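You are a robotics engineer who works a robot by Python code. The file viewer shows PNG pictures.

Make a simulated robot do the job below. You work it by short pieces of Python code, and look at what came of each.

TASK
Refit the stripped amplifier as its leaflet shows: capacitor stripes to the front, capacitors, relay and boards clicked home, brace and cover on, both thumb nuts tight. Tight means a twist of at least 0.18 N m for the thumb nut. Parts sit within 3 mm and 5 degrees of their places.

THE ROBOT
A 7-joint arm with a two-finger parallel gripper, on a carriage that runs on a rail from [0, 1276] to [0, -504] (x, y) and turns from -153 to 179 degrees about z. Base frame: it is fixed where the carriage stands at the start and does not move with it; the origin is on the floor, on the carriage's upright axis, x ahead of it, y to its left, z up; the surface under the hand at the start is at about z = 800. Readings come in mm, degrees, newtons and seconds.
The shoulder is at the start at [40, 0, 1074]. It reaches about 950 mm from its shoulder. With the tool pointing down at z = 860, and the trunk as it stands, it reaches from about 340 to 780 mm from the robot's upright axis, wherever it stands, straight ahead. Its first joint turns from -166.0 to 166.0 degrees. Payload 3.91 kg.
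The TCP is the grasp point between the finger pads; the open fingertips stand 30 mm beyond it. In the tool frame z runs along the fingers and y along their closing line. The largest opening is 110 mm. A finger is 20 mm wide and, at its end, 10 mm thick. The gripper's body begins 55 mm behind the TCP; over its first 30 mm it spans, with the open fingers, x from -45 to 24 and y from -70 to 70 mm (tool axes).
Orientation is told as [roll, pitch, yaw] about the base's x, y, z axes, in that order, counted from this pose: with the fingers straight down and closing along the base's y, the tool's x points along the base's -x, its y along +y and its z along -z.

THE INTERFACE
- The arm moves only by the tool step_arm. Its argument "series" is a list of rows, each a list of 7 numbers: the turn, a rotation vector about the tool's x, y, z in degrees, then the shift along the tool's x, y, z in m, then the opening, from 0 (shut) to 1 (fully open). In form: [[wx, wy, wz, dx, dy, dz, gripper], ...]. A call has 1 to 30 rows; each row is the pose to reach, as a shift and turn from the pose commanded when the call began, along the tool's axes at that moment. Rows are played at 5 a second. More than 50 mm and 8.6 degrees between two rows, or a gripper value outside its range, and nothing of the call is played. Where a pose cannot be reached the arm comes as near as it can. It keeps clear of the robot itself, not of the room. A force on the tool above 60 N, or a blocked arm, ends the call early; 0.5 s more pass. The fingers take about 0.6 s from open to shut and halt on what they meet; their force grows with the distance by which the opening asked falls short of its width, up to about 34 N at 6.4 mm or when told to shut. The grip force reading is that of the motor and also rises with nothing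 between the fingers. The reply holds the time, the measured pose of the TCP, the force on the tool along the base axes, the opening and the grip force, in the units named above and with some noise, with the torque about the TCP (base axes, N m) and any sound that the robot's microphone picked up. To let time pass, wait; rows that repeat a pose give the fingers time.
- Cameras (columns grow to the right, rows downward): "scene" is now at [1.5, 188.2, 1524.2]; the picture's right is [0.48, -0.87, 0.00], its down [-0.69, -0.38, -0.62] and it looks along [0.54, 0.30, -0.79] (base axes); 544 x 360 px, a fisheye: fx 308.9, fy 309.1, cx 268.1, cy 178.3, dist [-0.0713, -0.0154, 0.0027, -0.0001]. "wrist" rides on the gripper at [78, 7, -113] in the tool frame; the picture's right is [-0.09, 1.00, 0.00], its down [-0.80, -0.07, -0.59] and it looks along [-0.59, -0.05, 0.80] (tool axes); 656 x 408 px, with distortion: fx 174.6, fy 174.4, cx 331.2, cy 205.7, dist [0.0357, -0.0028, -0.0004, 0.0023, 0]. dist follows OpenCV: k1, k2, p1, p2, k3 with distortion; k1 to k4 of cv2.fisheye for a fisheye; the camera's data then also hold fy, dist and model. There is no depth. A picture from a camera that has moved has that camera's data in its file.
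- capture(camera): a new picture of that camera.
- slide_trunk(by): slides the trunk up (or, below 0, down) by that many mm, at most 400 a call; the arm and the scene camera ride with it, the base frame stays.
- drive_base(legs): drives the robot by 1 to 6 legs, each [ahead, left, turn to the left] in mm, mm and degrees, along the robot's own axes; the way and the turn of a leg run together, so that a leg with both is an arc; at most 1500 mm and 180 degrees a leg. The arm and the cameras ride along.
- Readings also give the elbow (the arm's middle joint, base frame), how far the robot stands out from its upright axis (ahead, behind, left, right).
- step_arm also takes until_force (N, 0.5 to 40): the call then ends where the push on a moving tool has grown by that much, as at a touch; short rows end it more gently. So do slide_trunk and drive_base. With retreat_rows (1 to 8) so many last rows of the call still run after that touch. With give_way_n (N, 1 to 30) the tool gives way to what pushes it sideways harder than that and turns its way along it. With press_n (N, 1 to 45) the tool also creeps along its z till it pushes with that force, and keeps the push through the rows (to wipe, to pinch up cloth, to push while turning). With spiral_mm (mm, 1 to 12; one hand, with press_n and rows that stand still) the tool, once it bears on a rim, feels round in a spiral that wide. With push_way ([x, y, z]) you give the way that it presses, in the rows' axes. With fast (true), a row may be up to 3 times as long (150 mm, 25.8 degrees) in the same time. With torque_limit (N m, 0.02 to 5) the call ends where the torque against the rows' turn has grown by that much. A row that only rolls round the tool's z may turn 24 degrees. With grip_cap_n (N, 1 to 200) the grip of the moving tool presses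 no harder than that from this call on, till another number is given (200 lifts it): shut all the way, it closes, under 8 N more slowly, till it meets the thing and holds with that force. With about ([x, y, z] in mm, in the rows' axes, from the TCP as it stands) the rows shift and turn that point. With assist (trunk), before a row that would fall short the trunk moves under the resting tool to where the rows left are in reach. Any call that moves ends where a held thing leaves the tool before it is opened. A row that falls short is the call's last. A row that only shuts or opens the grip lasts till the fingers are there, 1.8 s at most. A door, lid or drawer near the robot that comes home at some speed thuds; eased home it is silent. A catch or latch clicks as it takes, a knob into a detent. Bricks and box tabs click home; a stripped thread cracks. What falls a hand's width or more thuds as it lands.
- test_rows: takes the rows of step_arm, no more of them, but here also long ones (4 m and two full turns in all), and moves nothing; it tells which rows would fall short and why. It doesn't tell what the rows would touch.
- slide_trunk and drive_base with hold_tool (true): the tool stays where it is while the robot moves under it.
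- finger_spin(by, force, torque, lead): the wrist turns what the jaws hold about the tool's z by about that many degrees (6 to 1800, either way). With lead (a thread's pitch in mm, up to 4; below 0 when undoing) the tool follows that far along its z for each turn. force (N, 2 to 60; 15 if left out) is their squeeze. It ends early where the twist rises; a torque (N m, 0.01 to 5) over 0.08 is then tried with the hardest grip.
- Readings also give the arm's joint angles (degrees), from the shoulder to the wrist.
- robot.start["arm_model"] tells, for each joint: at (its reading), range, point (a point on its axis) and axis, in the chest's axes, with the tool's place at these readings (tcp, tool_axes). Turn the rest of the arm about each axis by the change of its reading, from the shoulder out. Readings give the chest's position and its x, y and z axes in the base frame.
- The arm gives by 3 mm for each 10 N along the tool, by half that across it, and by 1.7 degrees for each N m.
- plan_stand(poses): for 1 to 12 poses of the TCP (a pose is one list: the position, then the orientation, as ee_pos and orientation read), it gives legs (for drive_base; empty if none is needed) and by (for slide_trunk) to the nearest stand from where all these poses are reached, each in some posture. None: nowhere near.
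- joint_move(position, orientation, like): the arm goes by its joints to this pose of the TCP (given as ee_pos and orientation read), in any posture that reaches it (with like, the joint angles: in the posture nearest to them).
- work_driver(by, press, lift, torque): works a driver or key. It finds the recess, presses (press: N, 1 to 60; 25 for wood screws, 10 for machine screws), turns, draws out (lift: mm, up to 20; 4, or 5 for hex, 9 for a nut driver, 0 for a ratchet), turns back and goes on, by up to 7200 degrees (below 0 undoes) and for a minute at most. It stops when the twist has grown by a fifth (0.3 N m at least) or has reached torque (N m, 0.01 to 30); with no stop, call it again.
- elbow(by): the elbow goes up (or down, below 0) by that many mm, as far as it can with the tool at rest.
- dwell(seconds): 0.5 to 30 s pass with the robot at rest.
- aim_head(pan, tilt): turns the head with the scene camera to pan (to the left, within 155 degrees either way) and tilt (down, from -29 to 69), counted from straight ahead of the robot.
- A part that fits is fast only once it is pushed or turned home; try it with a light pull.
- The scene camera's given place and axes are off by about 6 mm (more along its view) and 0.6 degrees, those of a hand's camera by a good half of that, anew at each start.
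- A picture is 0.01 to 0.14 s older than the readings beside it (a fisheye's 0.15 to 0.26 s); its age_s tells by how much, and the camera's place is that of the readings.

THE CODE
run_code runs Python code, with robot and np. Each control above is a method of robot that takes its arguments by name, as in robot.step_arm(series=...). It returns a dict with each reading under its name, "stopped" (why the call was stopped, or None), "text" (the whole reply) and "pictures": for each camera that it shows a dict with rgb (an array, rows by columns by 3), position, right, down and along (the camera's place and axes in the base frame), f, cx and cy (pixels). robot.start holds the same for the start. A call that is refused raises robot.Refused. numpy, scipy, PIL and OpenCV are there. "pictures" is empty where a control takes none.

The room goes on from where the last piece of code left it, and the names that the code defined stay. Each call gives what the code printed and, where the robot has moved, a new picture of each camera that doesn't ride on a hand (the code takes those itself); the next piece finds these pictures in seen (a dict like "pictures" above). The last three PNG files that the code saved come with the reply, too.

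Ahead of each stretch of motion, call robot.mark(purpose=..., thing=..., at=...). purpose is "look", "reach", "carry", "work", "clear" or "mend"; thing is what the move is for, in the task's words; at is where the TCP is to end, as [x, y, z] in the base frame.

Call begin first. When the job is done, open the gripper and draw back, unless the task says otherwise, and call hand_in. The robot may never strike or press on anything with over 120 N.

Request:
begin()

```text
The code runs in /workdir/runs/start0.
t: 0.0
ee_pos: [466.3, -10.5, 1080.9]
orientation: [0.0, 0.0, 0.1]
ft_force: [-0.1, -0.6, -0.5]
torque: [-0.02, 0.0, 0.01]
opening: 110.4
gripper_force: 0.2
joint angles: [-2.3, 9.5, -4.1, 112.3, 0.8, 58.3, -2.2]
elbow: [138.4, 5.3, 1440.9]
trunk travel left (down, up): [-519.0, 71.0]
robot x, y, heading: [-0.1, 2.3, -0.2]
stands out: [510.0, 209.0, 1486.0, 714.0]
chest position: [-0.6, 0.2, 1074.2]
chest axes: [[1.0, 0.0, 0.0], [0.0, 1.0, 0.0], [0.0, 0.0, 1.0]]
head pan, tilt: [29.0, 51.9]
at 0 s; pictures: scene
```

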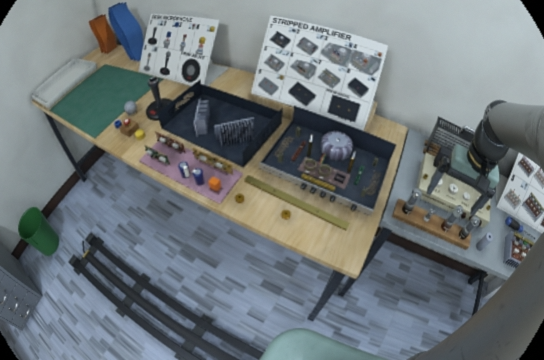

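```python
import numpy as np, cv2
from PIL import Image
s=robot.start
for k,v in s.items():
    if k!='pictures': print(k,v)
for c,p in s['pictures'].items():
    print(c,{k:v for k,v in p.items() if k!='rgb'})
print([m for m in dir(robot) if not m.startswith('_')])
r=robot.capture(camera='scene')
print(r.keys())
p=r['pictures']['scene']
Image.fromarray(p['rgb']).resize((1632,1080),Image.BICUBIC).save('s0.png')
r=robot.capture(camera='wrist')
pw=r['pictures']['wrist']
print({k:v for k,v in pw.items() if k!='rgb'})
Image.fromarray(pw['rgb']).resize((1312,816),Image.BICUBIC).save('w0.png')
```

```text
stopped None
text t: 0.0
ee_pos: [466.3, -10.5, 1080.9]
orientation: [0.0, 0.0, 0.1]
ft_force: [-0.1, -0.6, -0.5]
torque: [-0.02, 0.0, 0.01]
opening: 110.4
gripper_force: 0.2
joint angles: [-2.3, 9.5, -4.1, 112.3, 0.8, 58.3, -2.2]
elbow: [138.4, 5.3, 1440.9]
trunk travel left (down, up): [-519.0, 71.0]
robot x, y, heading: [-0.1, 2.3, -0.2]
stands out: [510.0, 209.0, 1486.0, 714.0]
chest position: [-0.6, 0.2, 1074.2]
chest axes: [[1.0, 0.0, 0.0], [0.0, 1.0, 0.0], [0.0, 0.0, 1.0]]
head pan, tilt: [29.0, 51.9]
t 0.0
ee_pos [466.3, -10.5, 1080.9]
orientation [0.0, 0.0, 0.1]
ft_force [-0.1, -0.6, -0.5]
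torque [-0.02, 0.0, 0.01]
opening 110.4
gripper_force 0.2
joint angles [-2.3, 9.5, -4.1, 112.3, 0.8, 58.3, -2.2]
elbow [138.4, 5.3, 1440.9]
trunk travel left (down, up) [-519.0, 71.0]
robot x, y, heading [-0.1, 2.3, -0.2]
stands out [510.0, 209.0, 1486.0, 714.0]
chest position [-0.6, 0.2, 1074.2]
chest axes [[1.0, 0.0, 0.0], [0.0, 1.0, 0.0], [0.0, 0.0, 1.0]]
head pan, tilt [29.0, 51.9]
arm_model {'at': [-2.27, 9.46, -4.11, 112.31, 0.78, 58.26, -2.19], 'range': [[-164.0, 164.0], [-84.0, 118.0], [-147.0, 147.0], [2.0, 147.0], [-164.0, 164.0], [-115.0, 115.0], [-172.0, 172.0]], 'point': [[40.0, 0.0, -160.0], [40.0, 0.0, 0.0], [58.7, 0.7, 112.5], [139.7, 1.2, 368.6], [257.5, -2.7, 340.2], [465.5, -10.7, 211.4], [465.5, -10.7, 141.4]], 'axis': [[0.0, 0.0, -1.0], [-0.0397, 0.9992, 0.0], [0.1642, 0.0065, 0.9864], [0.031, 0.9994, -0.0118], [0.8498, -0.0326, -0.526], [0.0382, 0.9993, -0.0002], [0.0, -0.0002, -1.0]], 'slides': [False, False, False, False, False, False, False], 'tcp': [465.5, -10.7, 6.4], 'tool_axes': [[-1.0, 0.0, 0.0], [0.0, 1.0, -0.0002], [0.0, -0.0002, -1.0]]}
scene {'position': array([1.5000e+00, 1.8820e+02, 1.5242e+03]), 'right': array([ 0.4847, -0.8747,  0.    ]), 'down': array([-0.6879, -0.3812, -0.6177]), 'along': array([ 0.5403,  0.2994, -0.7864]), 'f': 308.9, 'cx': 268.1, 'cy': 178.3, 'fy': 309.1, 'dist': array([-0.0713, -0.0154,  0.0027, -0.0001]), 'model': 'fisheye', 'age_s': 0.204}
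wrist {'position': array([ 388.1,   -4.8, 1192.6]), 'right': array([ 8.90e-02,  9.96e-01, -7.00e-04]), 'down': array([ 0.8007, -0.0711,  0.5948]), 'along': array([ 0.5925, -0.0534, -0.8038]), 'f': 174.6, 'cx': 331.2, 'cy': 205.7, 'fy': 174.4, 'dist': array([ 0.0357, -0.0028, -0.0004,  0.0023,  0.    ]), 'model': 'radial', 'age_s': 0.025}
['Refused', 'start']
dict_keys(['stopped', 'text', 'taken', 'pictures'])
{'position': array([ 388.1,   -4.8, 1192.6]), 'right': array([ 8.90e-02,  9.96e-01, -7.00e-04]), 'down': array([ 0.8007, -0.0711,  0.5948]), 'along': array([ 0.5925, -0.0534, -0.8038]), 'f': 174.6, 'cx': 331.2, 'cy': 205.7, 'fy': 174.4, 'dist': array([ 0.0357, -0.0028, -0.0004,  0.0023,  0.    ]), 'model': 'radial', 'age_s': 0.025}
at 0 s; pictures: s0.png, w0.png
```

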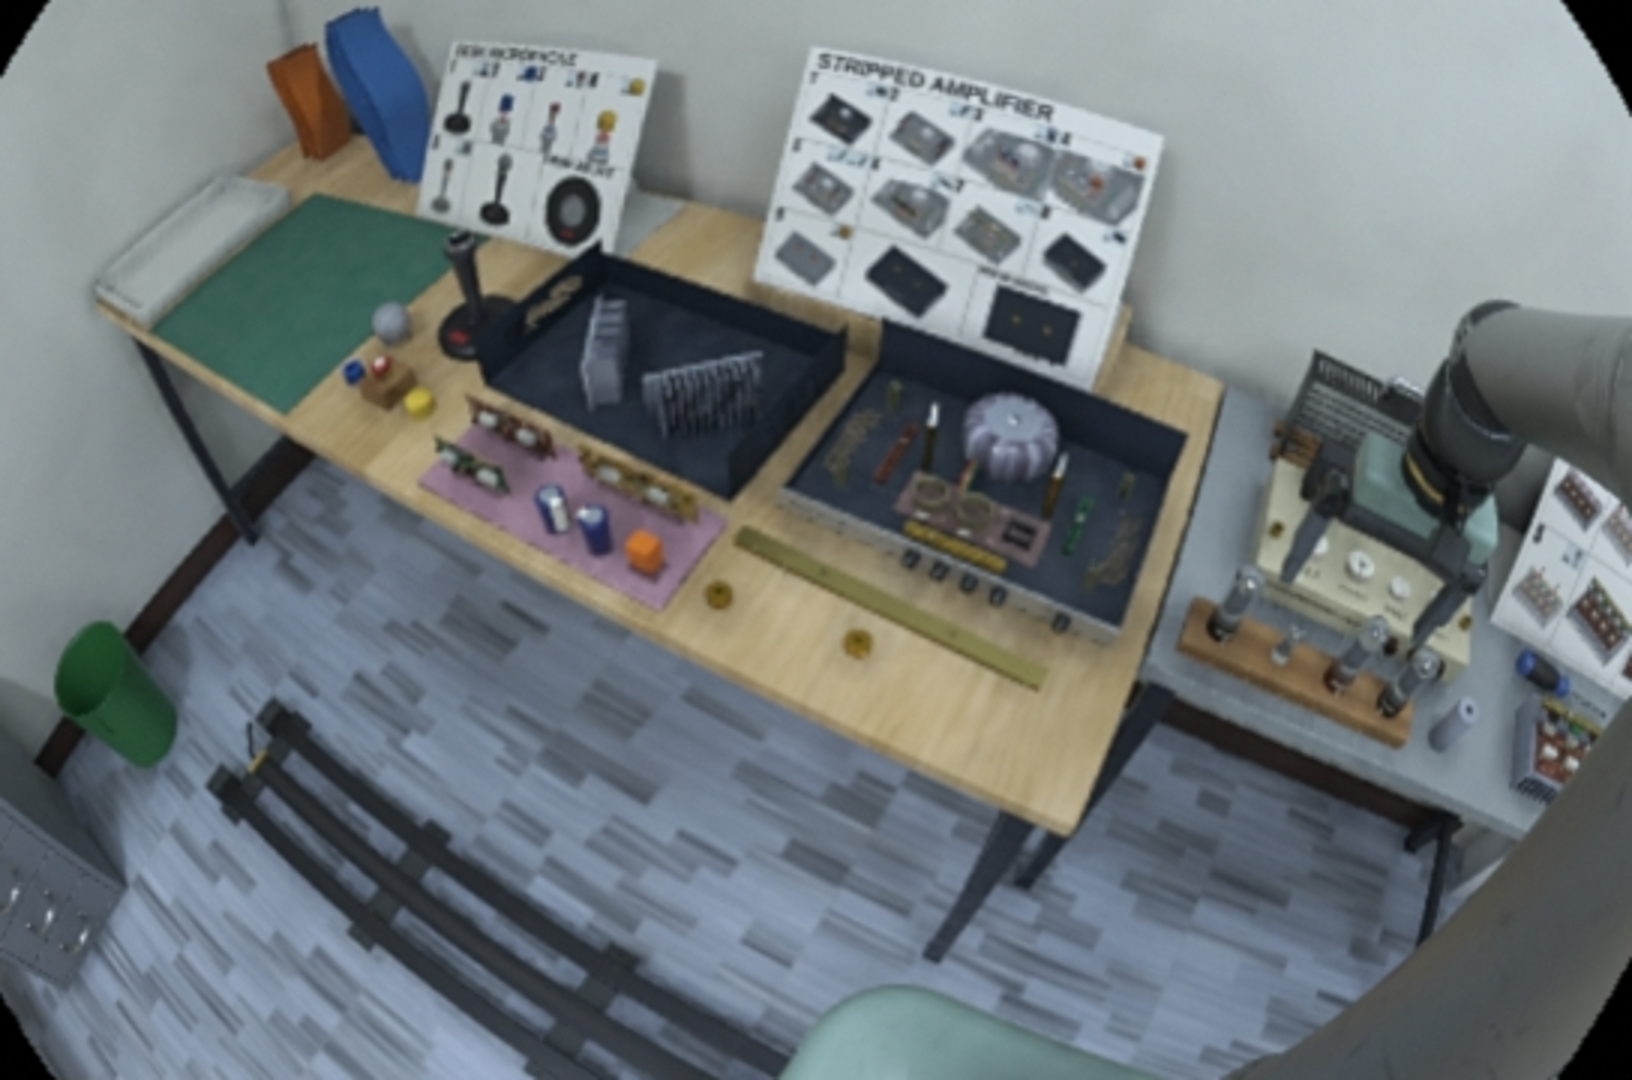

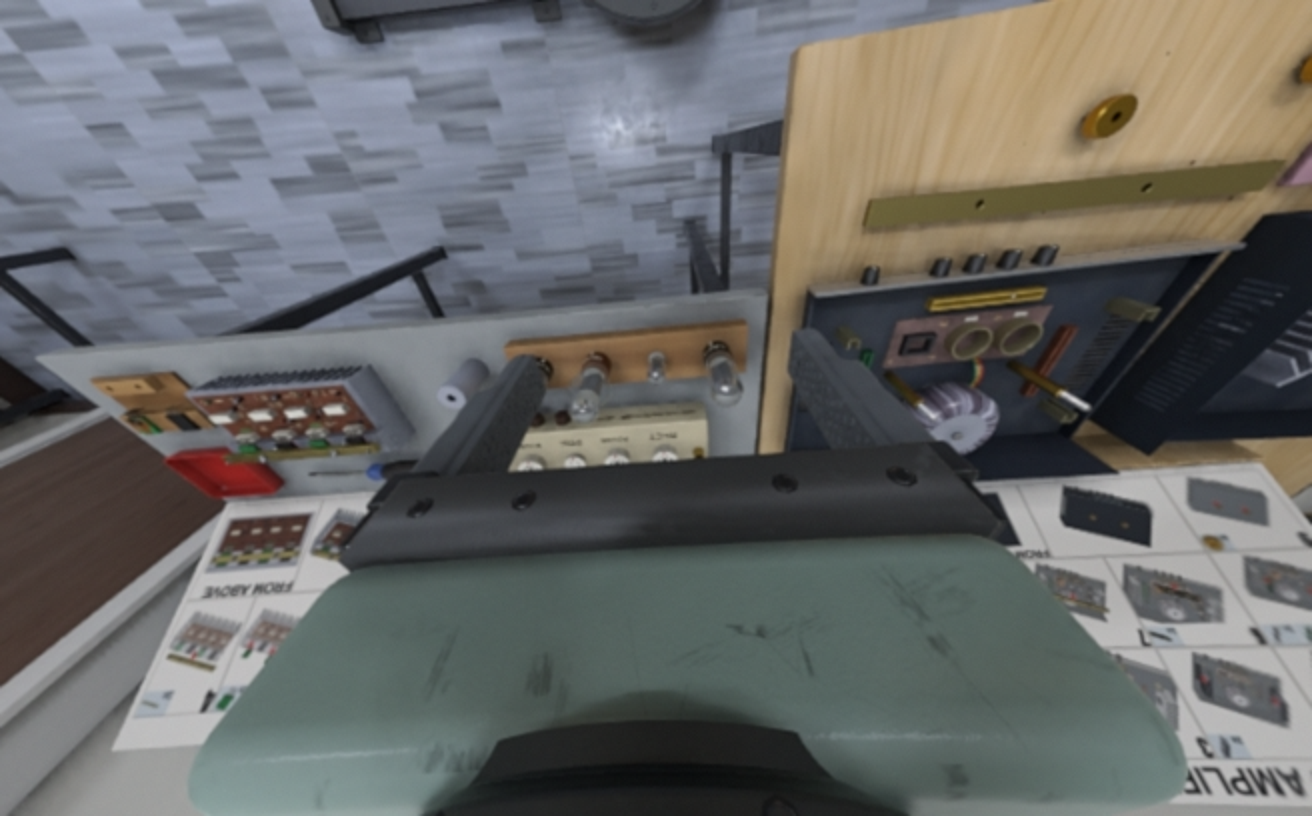

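```python
from scipy.spatial.transform import Rotation as Rot
def cap(cam,n=1):
    acc=None
    for i in range(n):
        p=robot.capture(camera=cam)['pictures'][cam]
        acc=p['rgb'].astype(np.float32) if acc is None else acc+p['rgb']
    p=dict(p); p['img']=acc/n; p['rgb']=np.clip(acc/n+0.5,0,255).astype(np.uint8)
    return p
def K(p): return np.array([[p['f'],0,p['cx']],[0,p['fy'],p['cy']],[0,0,1.]])
def Rc(p): return np.array([p['right'],p['down'],p['along']],float)
def proj(p,X):
    X=np.atleast_2d(np.array(X,float)); c=(X-p['position'])@Rc(p).T
    d=p['dist']
    if p['model']=='fisheye':
        r=np.hypot(c[:,0],c[:,1]); th=np.arctan2(r,c[:,2])
        td=th*(1+d[0]*th**2+d[1]*th**4+d[2]*th**6+d[3]*th**8)
        s=td/np.maximum(r,1e-9); x=c[:,0]*s; y=c[:,1]*s
    else:
        z=np.maximum(c[:,2],1e-6)
        x=c[:,0]/z; y=c[:,1]/z; r2=x*x+y*y
        r2=np.minimum(r2,8)
        k=1+d[0]*r2+d[1]*r2**2+d[4]*r2**3
        x,y=x*k+2*d[2]*x*y+d[3]*(r2+2*x*x), y*k+d[2]*(r2+2*y*y)+2*d[3]*x*y
    return np.stack([x*p['f']+p['cx'],y*p['fy']+p['cy']],1)
def ray(p,uv):
    uv=np.array(uv,float).reshape(-1,1,2)
    if p['model']=='fisheye': n=cv2.fisheye.undistortPoints(uv,K(p),np.array(p['dist'],float))
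    else: n=cv2.undistortPointsIter(uv,K(p),np.array(p['dist'],float),None,None,(cv2.TERM_CRITERIA_COUNT,50,0))
    n=n.reshape(-1,2); d=np.c_[n,np.ones(len(n))]@Rc(p)
    return d/np.linalg.norm(d,axis=1)[:,None]
def onz(p,uv,z):
    d=ray(p,uv); t=(z-p['position'][2])/d[:,2]
    return p['position']+d*t[:,None]
def tri(obs):
    A=np.zeros((3,3));b=np.zeros(3)
    for p,uv in obs:
        d=ray(p,uv)[0];M=np.eye(3)-np.outer(d,d);A+=M;b+=M@p['position']
    X=np.linalg.solve(A,b)
    return X,[np.round(proj(p,X)[0]-np.array(uv),1) for p,uv in obs]
def crop(p,x0,y0,x1,y1,s,name=None,gamma=1.0,grid=True):
    im=p['img'] if 'img' in p else p['rgb'].astype(np.float32)
    c=im[y0:y1,x0:x1]
    c=cv2.resize(c,None,fx=s,fy=s,interpolation=cv2.INTER_CUBIC)
    c=(np.clip(c/255,0,1)**gamma*255).astype(np.uint8).copy()
    if grid:
        st=10 if s>=5 else 20
        for u in range((x0//st+1)*st,x1,st):
            X=int((u-x0+0.5)*s); cv2.line(c,(X,0),(X,8),(255,255,0),1); cv2.putText(c,str(u),(X-12,20),0,0.4,(255,255,0),1)
        for v in range((y0//st+1)*st,y1,st):
            Y=int((v-y0+0.5)*s); cv2.line(c,(0,Y),(8,Y),(255,255,0),1); cv2.putText(c,str(v),(10,Y+4),0,0.4,(255,255,0),1)
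    if name: Image.fromarray(c).save(name)
    return c
def ortho(p,z,xr,yr,s,name=None,gamma=1.0,step=20):
    # picture: up = +x, left = +y
    xs=np.arange(xr[1],xr[0],-1/s); ys=np.arange(yr[1],yr[0],-1/s)
    Y,X=np.meshgrid(ys,xs)
    uv=proj(p,np.c_[X.ravel(),Y.ravel(),np.full(X.size,z)]).astype(np.float32)
    im=p['img'] if 'img' in p else p['rgb'].astype(np.float32)
    c=cv2.remap(im,uv[:,0].reshape(X.shape),uv[:,1].reshape(X.shape),cv2.INTER_CUBIC)
    c=(np.clip(c/255,0,1)**gamma*255).astype(np.uint8).copy()
    for x in range((int(xr[0])//step+1)*step,int(xr[1]),step):
        v=int(round((xr[1]-x)*s)); cv2.line(c,(0,v),(8,v),(255,255,0),1); cv2.putText(c,str(x),(10,v+4),0,0.4,(255,255,0),1)
        for y in range((int(yr[0])//step+1)*step,int(yr[1]),step):
            u=int(round((yr[1]-y)*s)); cv2.circle(c,(u,v),1,(0,255,255),-1)
    for y in range((int(yr[0])//step+1)*step,int(yr[1]),step):
        u=int(round((yr[1]-y)*s)); cv2.line(c,(u,0),(u,8),(255,255,0),1); cv2.putText(c,str(y),(u-12,20),0,0.4,(255,255,0),1)
    if name: Image.fromarray(c).save(name)
    return c
S0=cap('scene',12); W0=cap('wrist',12)
crop(S0,245,8,395,135,9,'a.png')
ortho(S0,800,(250,900),(50,1000),1.6,'b.png',step=50)
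ortho(W0,800,(250,900),(50,1000),1.6,'c.png',step=50)
print(tri([(S0,(858/3-.33,643/3-.33)),(W0,(1114/2-.25,116/2-.25))]))
print(tri([(S0,(1070/3-.33,825/3-.33)),(W0,(800/2-.25,46/2-.25))]))
```

```text
(array([408.16690235, 358.81142384, 807.63066932]), [array([0. , 0.3]), array([0.3, 0.5])])
(array([337.96554358, 111.55990353, 788.40312676]), [array([0.8, 1.3]), array([2.1, 1.6])])
at 0 s; pictures: a.png, b.png, c.png
```

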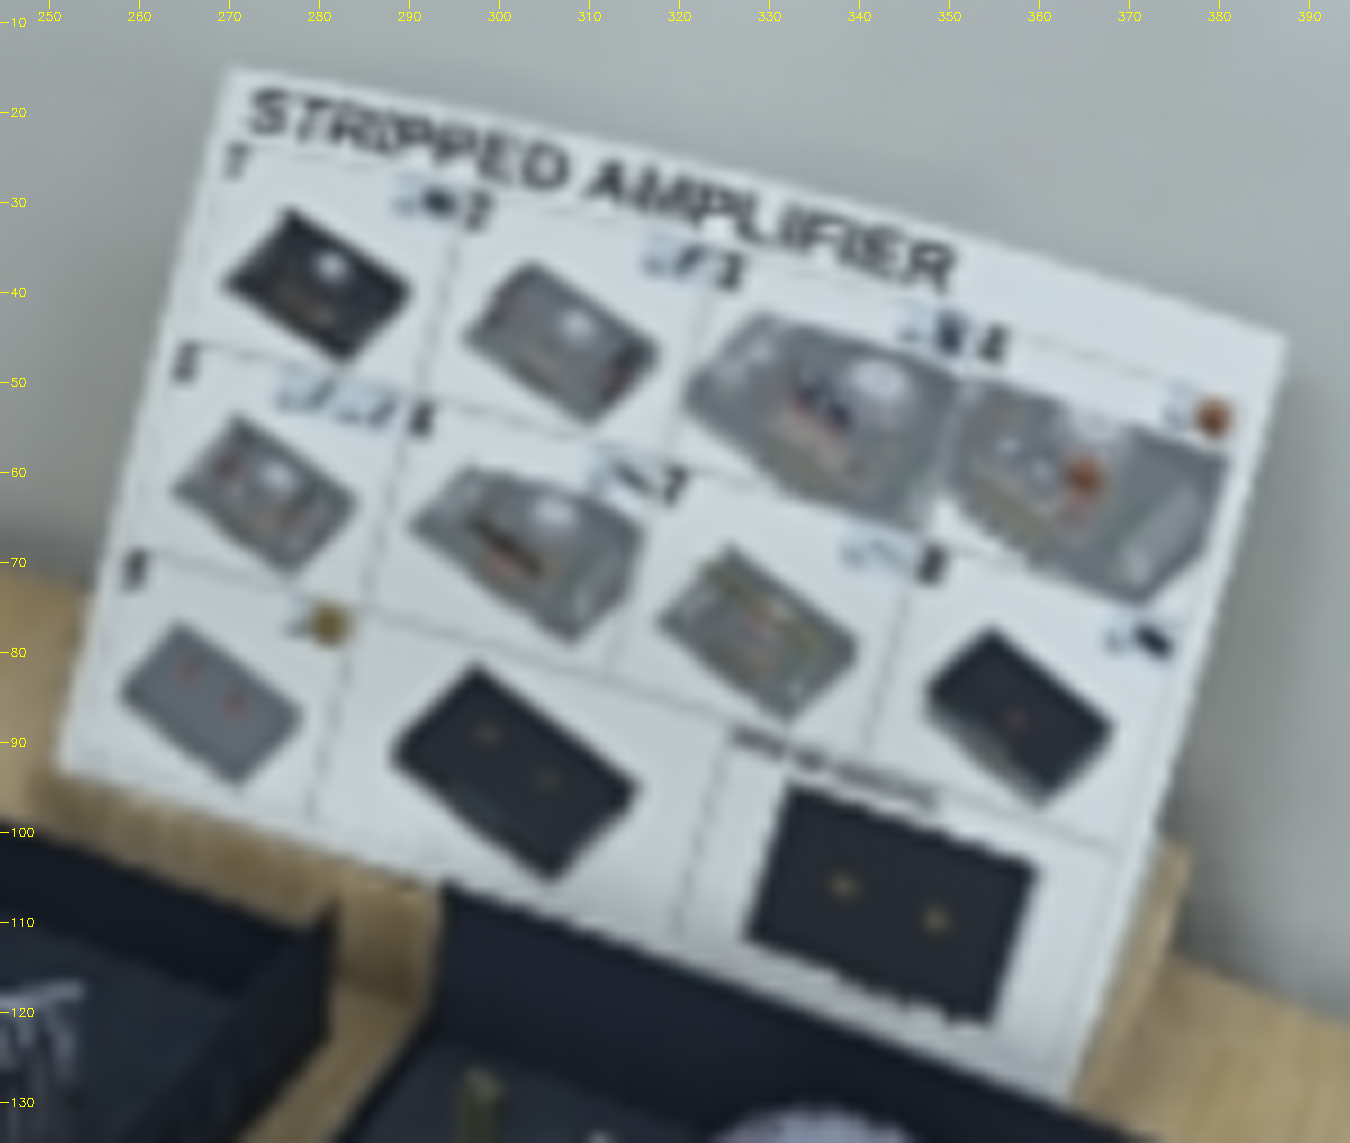

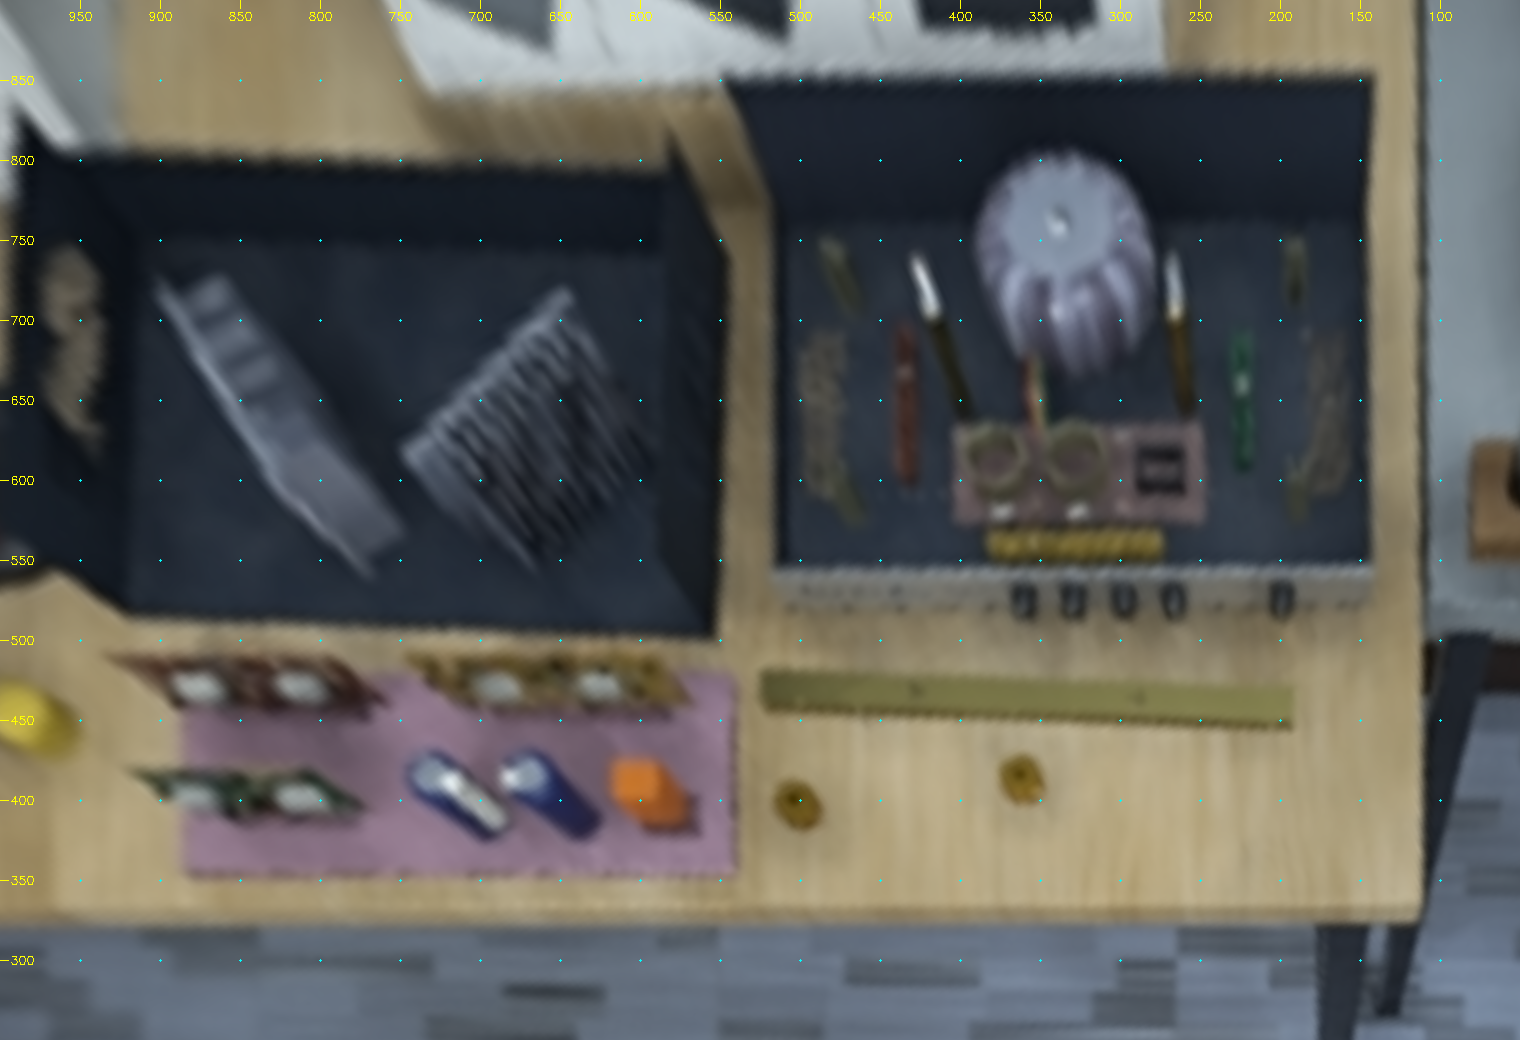

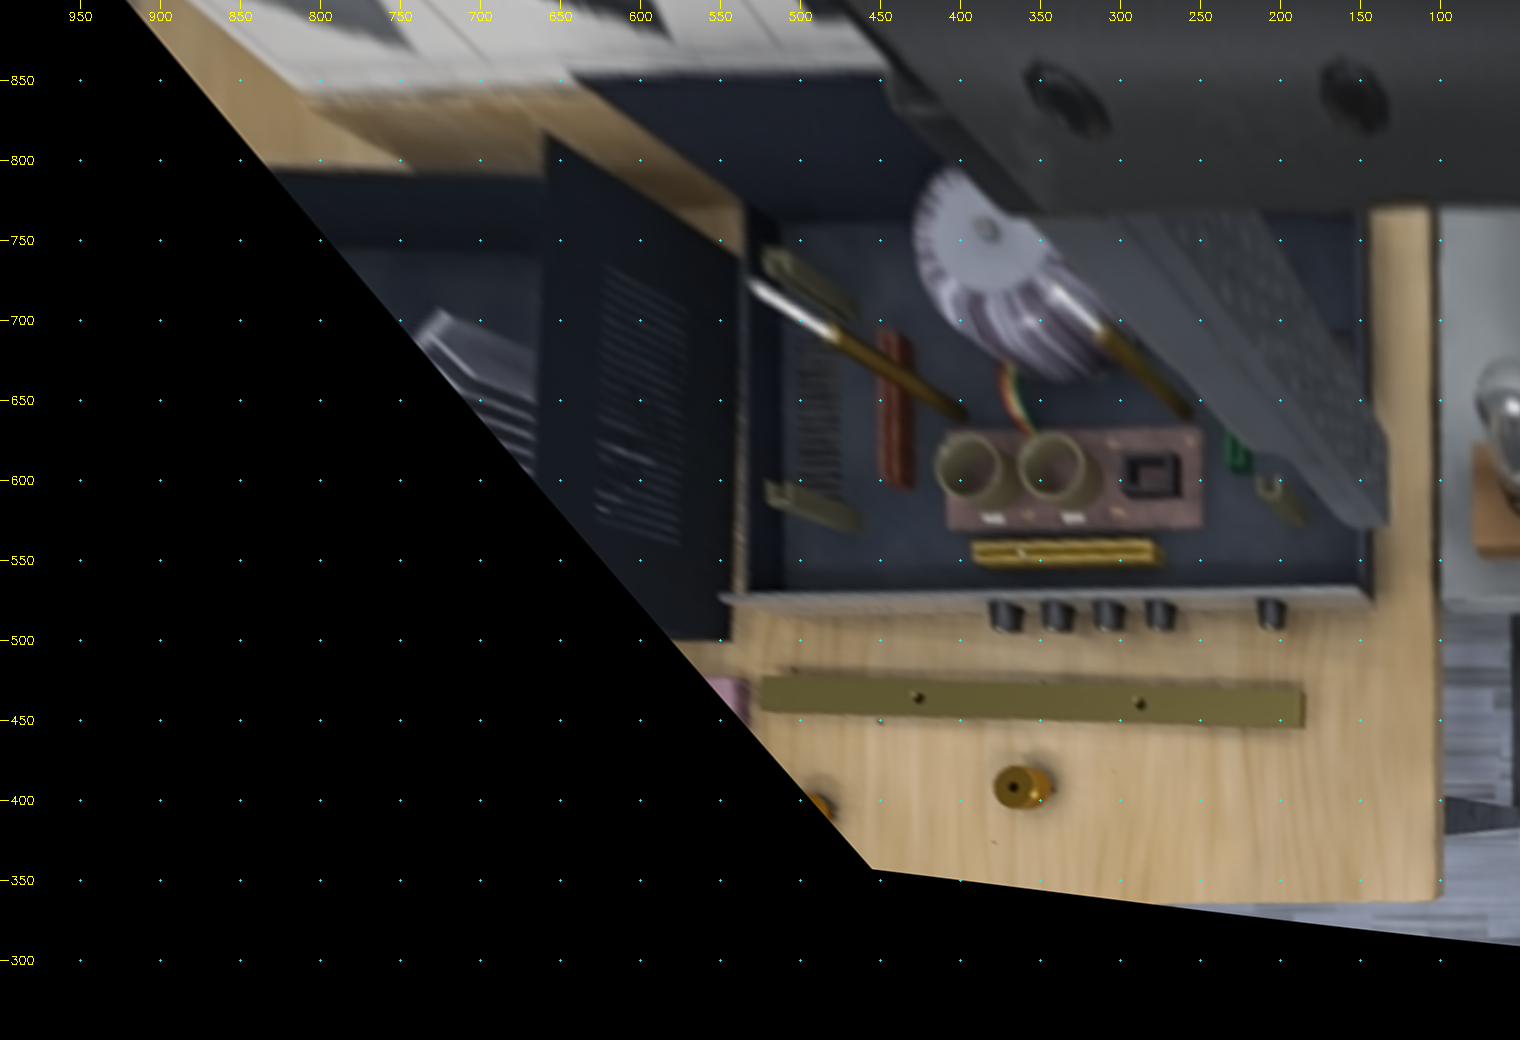

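```python
c=crop(W0,490,220,656,408,7,grid=False); Image.fromarray(c[::-1,::-1]).save('a.png')
c=crop(W0,390,100,656,250,6,gamma=0.7,grid=False); Image.fromarray(c[::-1,::-1]).save('b.png')
crop(S0,130,75,300,210,9,'c.png',gamma=0.7)
```

```text
at 0 s; pictures: a.png, b.png, c.png
```

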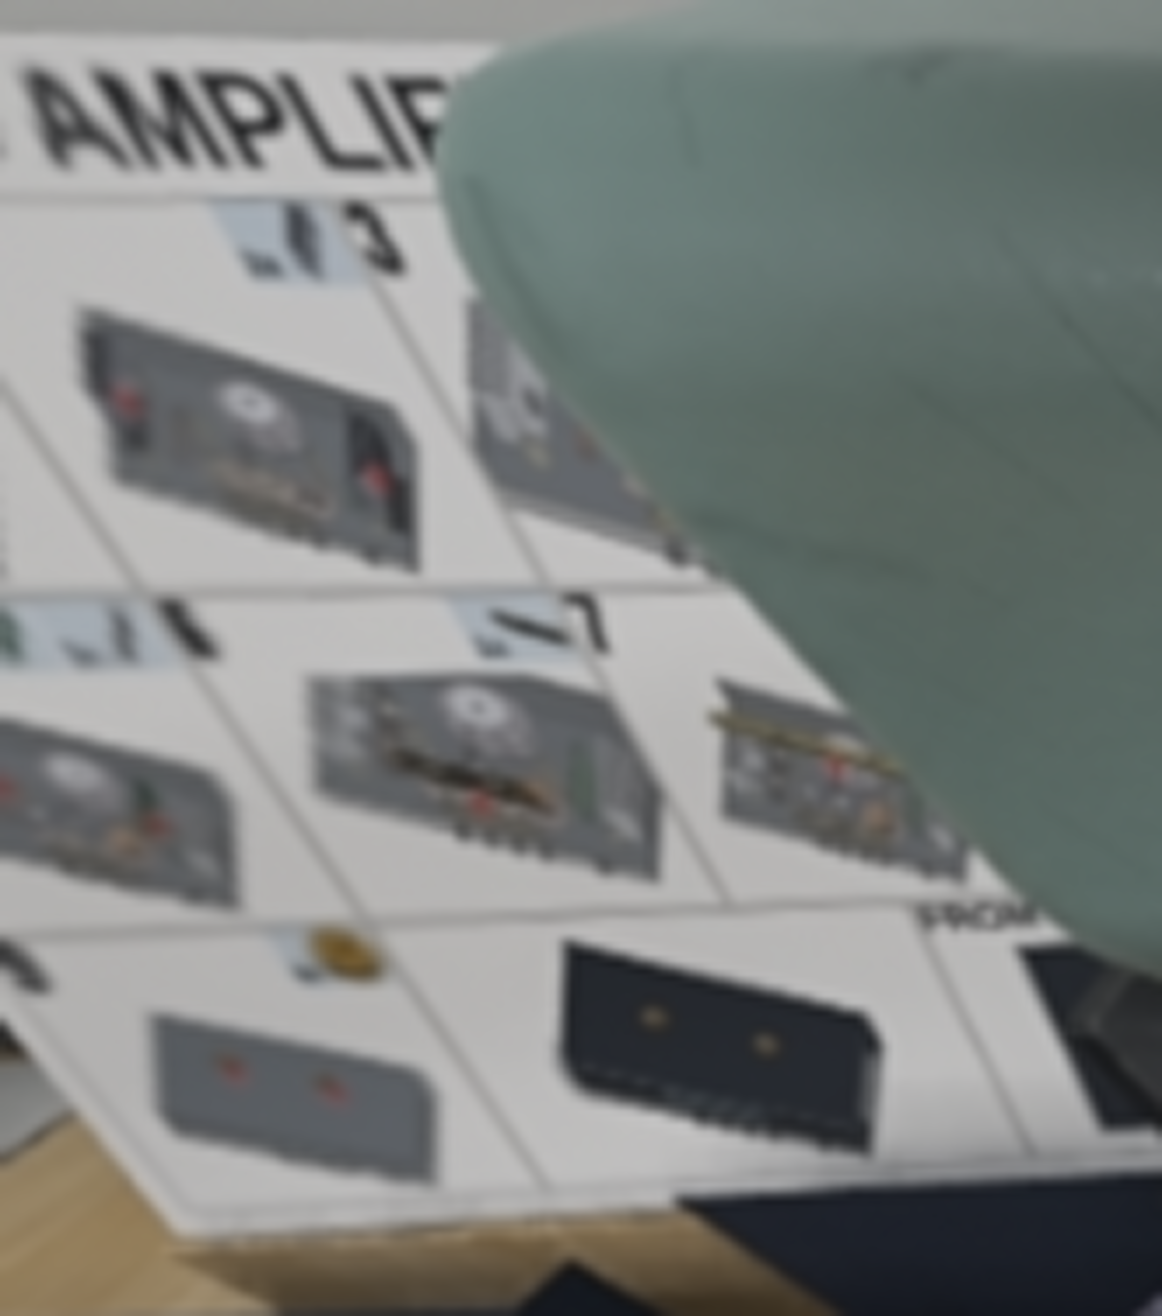

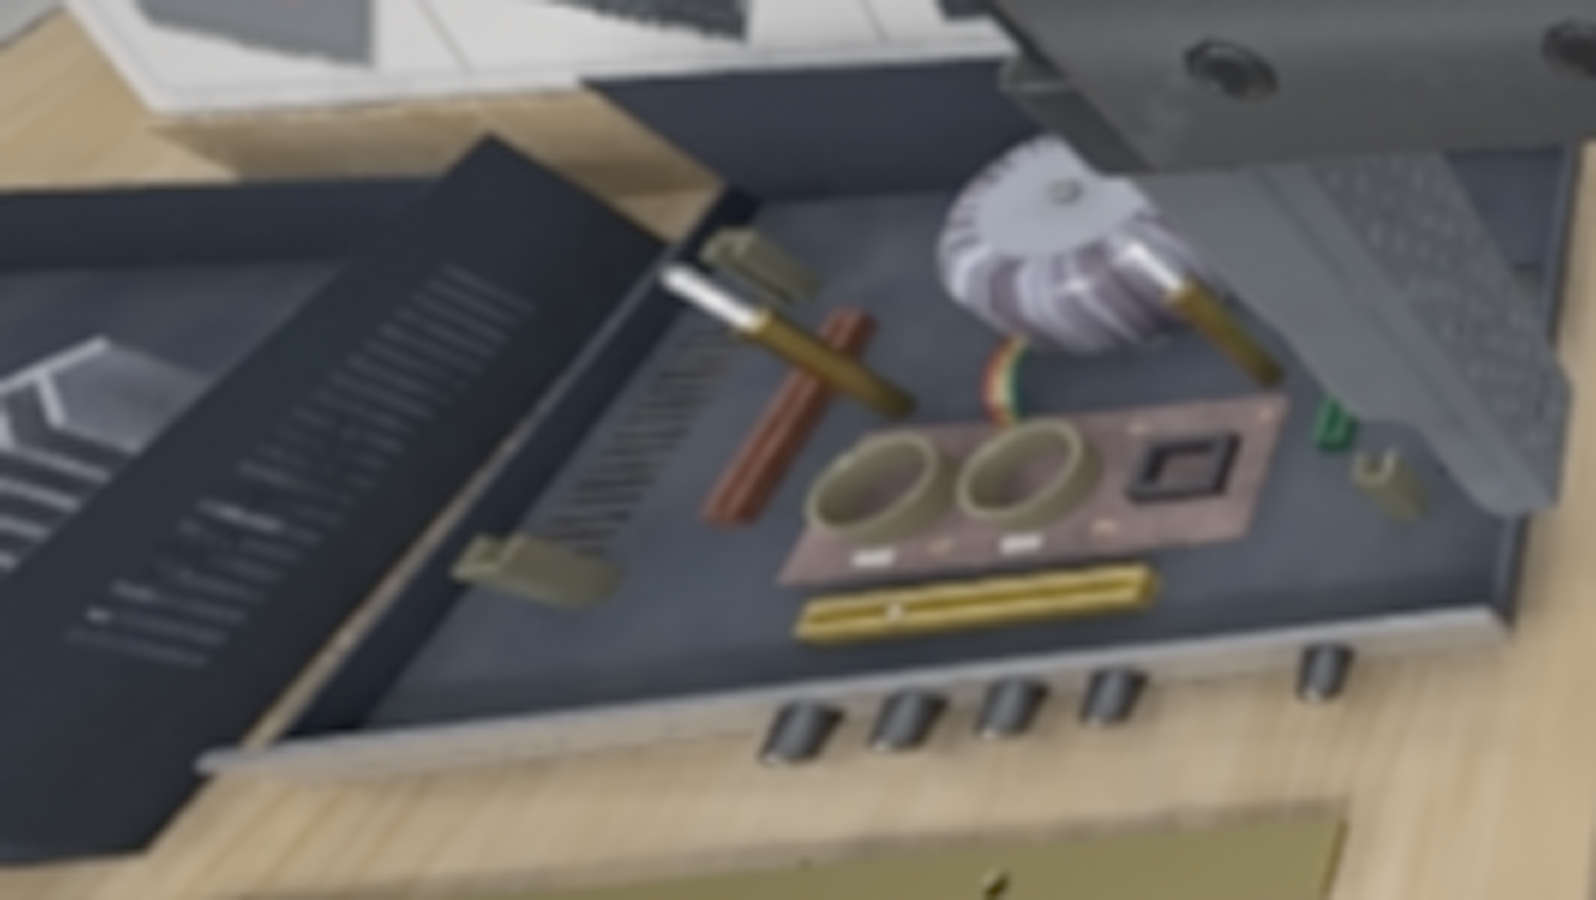

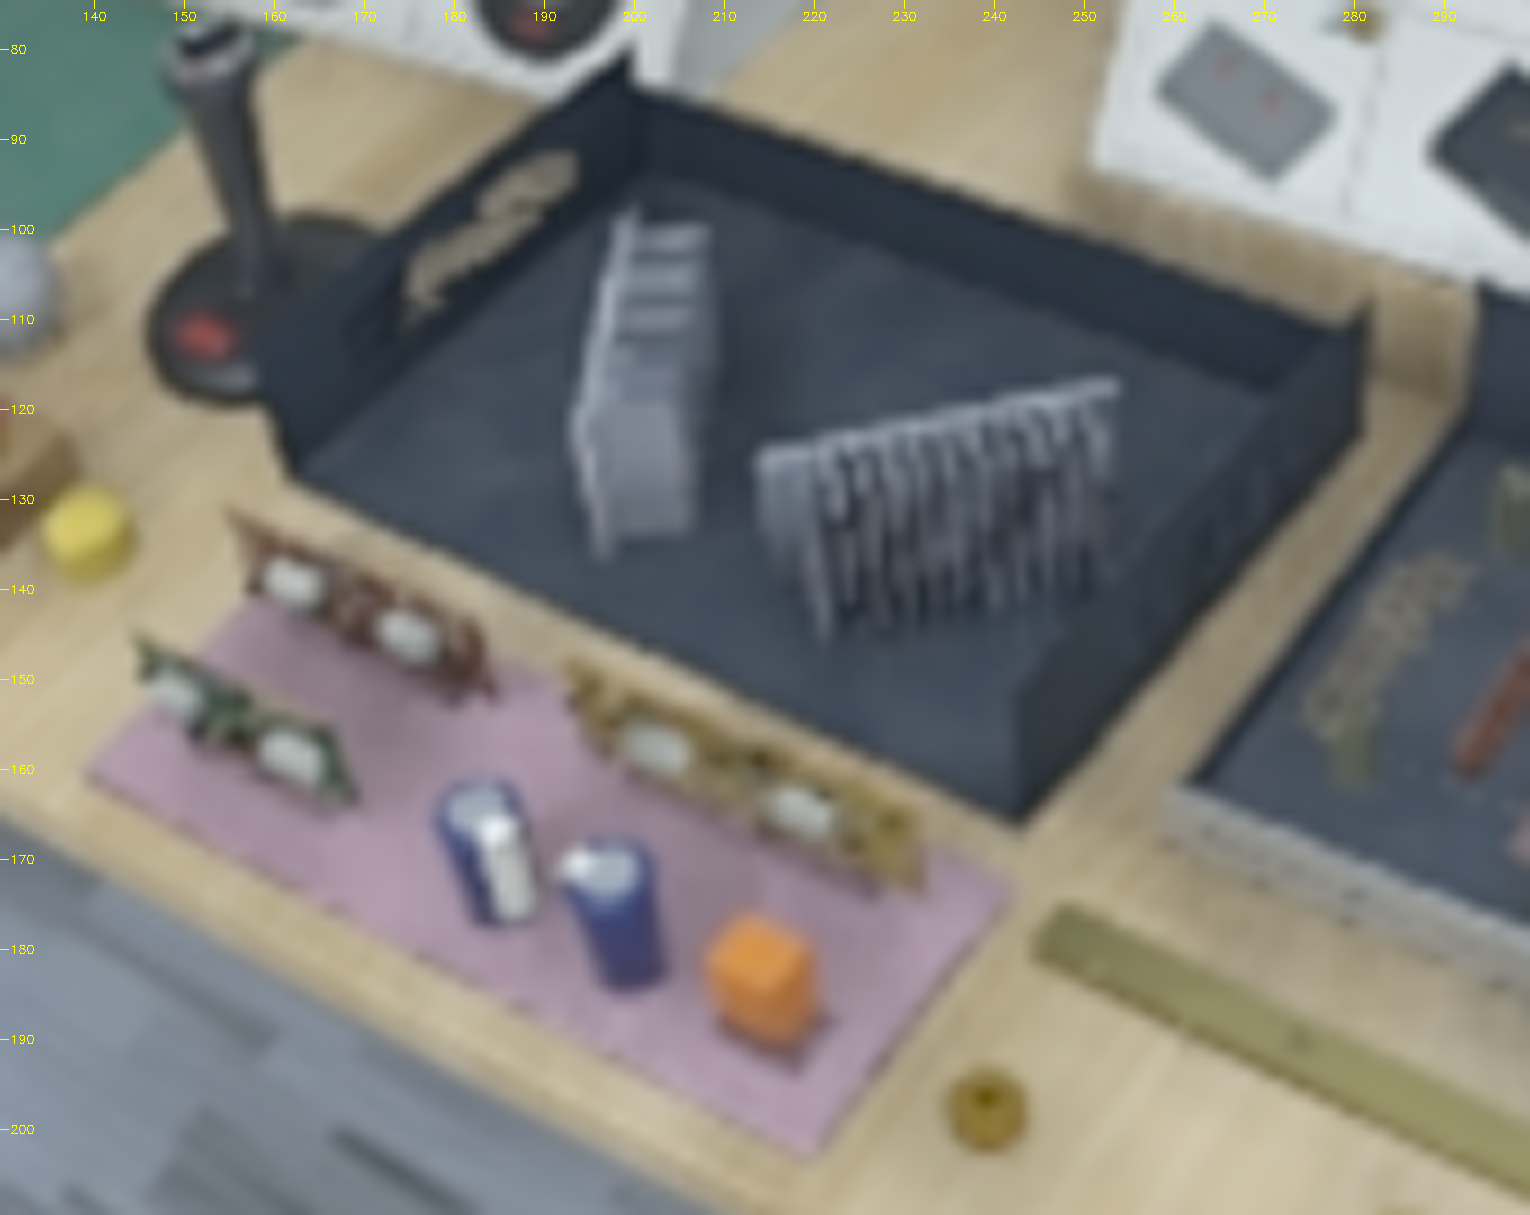

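```python
LOG=[]; PICS={'S0':S0,'W0':W0}
W0['ee']=np.array(robot.start['ee_pos']); W0['ori']=np.array(robot.start['orientation'])
last=robot.start
def show(r):
    global last
    last=r; LOG.append({k:v for k,v in r.items() if k!='pictures'})
    ks=['t','ee_pos','orientation','ft_force','torque','opening','gripper_force','joint angles']
    print(' | '.join(f"{k}: {r[k]}" for k in ks if k in r))
    skip=set(ks)|{'pictures','text','elbow','trunk travel left (down, up)','robot x, y, heading','stands out','chest position','chest axes','head pan, tilt','taken'}
    ex={k:v for k,v in r.items() if k not in skip and v is not None}
    if ex: print('   ',ex)
    return r
def snap(name,n=8):
    p=cap('wrist' if name[0]=='W' else 'scene',n)
    p['ee']=np.array(last['ee_pos']); p['ori']=np.array(last['orientation']); p['open']=last['opening']; p['q']=last['joint angles']; p['name']=name
    PICS[name]=p; globals()[name]=p
    return p
robot.mark(purpose='reach',thing='heat sink',at=[466,490,1081])
r=show(robot.drive_base(legs=[[0,320,0]]))
print(r['text'])
robot.mark(purpose='look',thing='amplifier and leaflet',at=[466,310,1081])
r=show(robot.aim_head(pan=-8,tilt=47))
snap('S1');snap('W1')
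print({k:v for k,v in W1.items() if k not in('rgb','img')})
crop(S1,100,20,444,260,4,'a.png',gamma=0.8); crop(W1,0,0,656,408,2,'b.png',gamma=0.8)
ortho(W1,800,(330,850),(100,750),2.2,'c.png',step=50,gamma=0.8)
```

```text
t: 2.4 | ee_pos: [466.1, 312.8, 1080.2] | orientation: [0.0, 0.0, -0.3] | ft_force: [0.5, 1.1, -1.1] | torque: [0.0, 0.0, 0.03] | opening: 110.4 | gripper_force: 0.0 | joint angles: [-2.3, 9.5, -4.1, 112.3, 0.8, 58.3, -2.2]
t: 2.4
ee_pos: [466.1, 312.8, 1080.2]
orientation: [0.0, 0.0, -0.3]
ft_force: [0.5, 1.1, -1.1]
torque: [0.0, 0.0, 0.03]
opening: 110.4
gripper_force: 0.0
joint angles: [-2.3, 9.5, -4.1, 112.3, 0.8, 58.3, -2.2]
elbow: [141.2, 325.4, 1440.3]
trunk travel left (down, up): [-519.0, 71.0]
robot x, y, heading: [0.7, 325.3, -0.2]
stands out: [510.0, 209.0, 1162.0, 1039.0]
chest position: [-0.7, 324.9, 1073.5]
chest axes: [[1.0, -0.0034, 0.0], [0.0034, 1.0, -0.0001], [0.0, 0.0001, 1.0]]
head pan, tilt: [29.0, 51.9]
t: 3.8 | ee_pos: [466.1, 313.3, 1080.2] | orientation: [0.0, 0.0, -0.3] | ft_force: [0.0, -0.6, 0.7] | torque: [0.01, 0.04, 0.01] | opening: 110.4 | gripper_force: 0.0 | joint angles: [-2.3, 9.5, -4.1, 112.3, 0.8, 58.3, -2.2]
{'position': array([ 388.6,  319.4, 1192.9]), 'right': array([8.990e-02, 9.959e-01, 1.000e-04]), 'down': array([ 0.8015, -0.0723,  0.5937]), 'along': array([ 0.5913, -0.0533, -0.8047]), 'f': 174.6, 'cx': 331.2, 'cy': 205.7, 'fy': 174.4, 'dist': array([ 0.0357, -0.0028, -0.0004,  0.0023,  0.    ]), 'model': 'radial', 'age_s': 0.046, 'ee': array([ 466.1,  313.3, 1080.2]), 'ori': array([ 0. ,  0. , -0.3]), 'open': 110.4, 'q': [-2.3, 9.5, -4.1, 112.3, 0.8, 58.3, -2.2], 'name': 'W1'}
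at 4 s; pictures: scene, a.png, b.png, c.png
```

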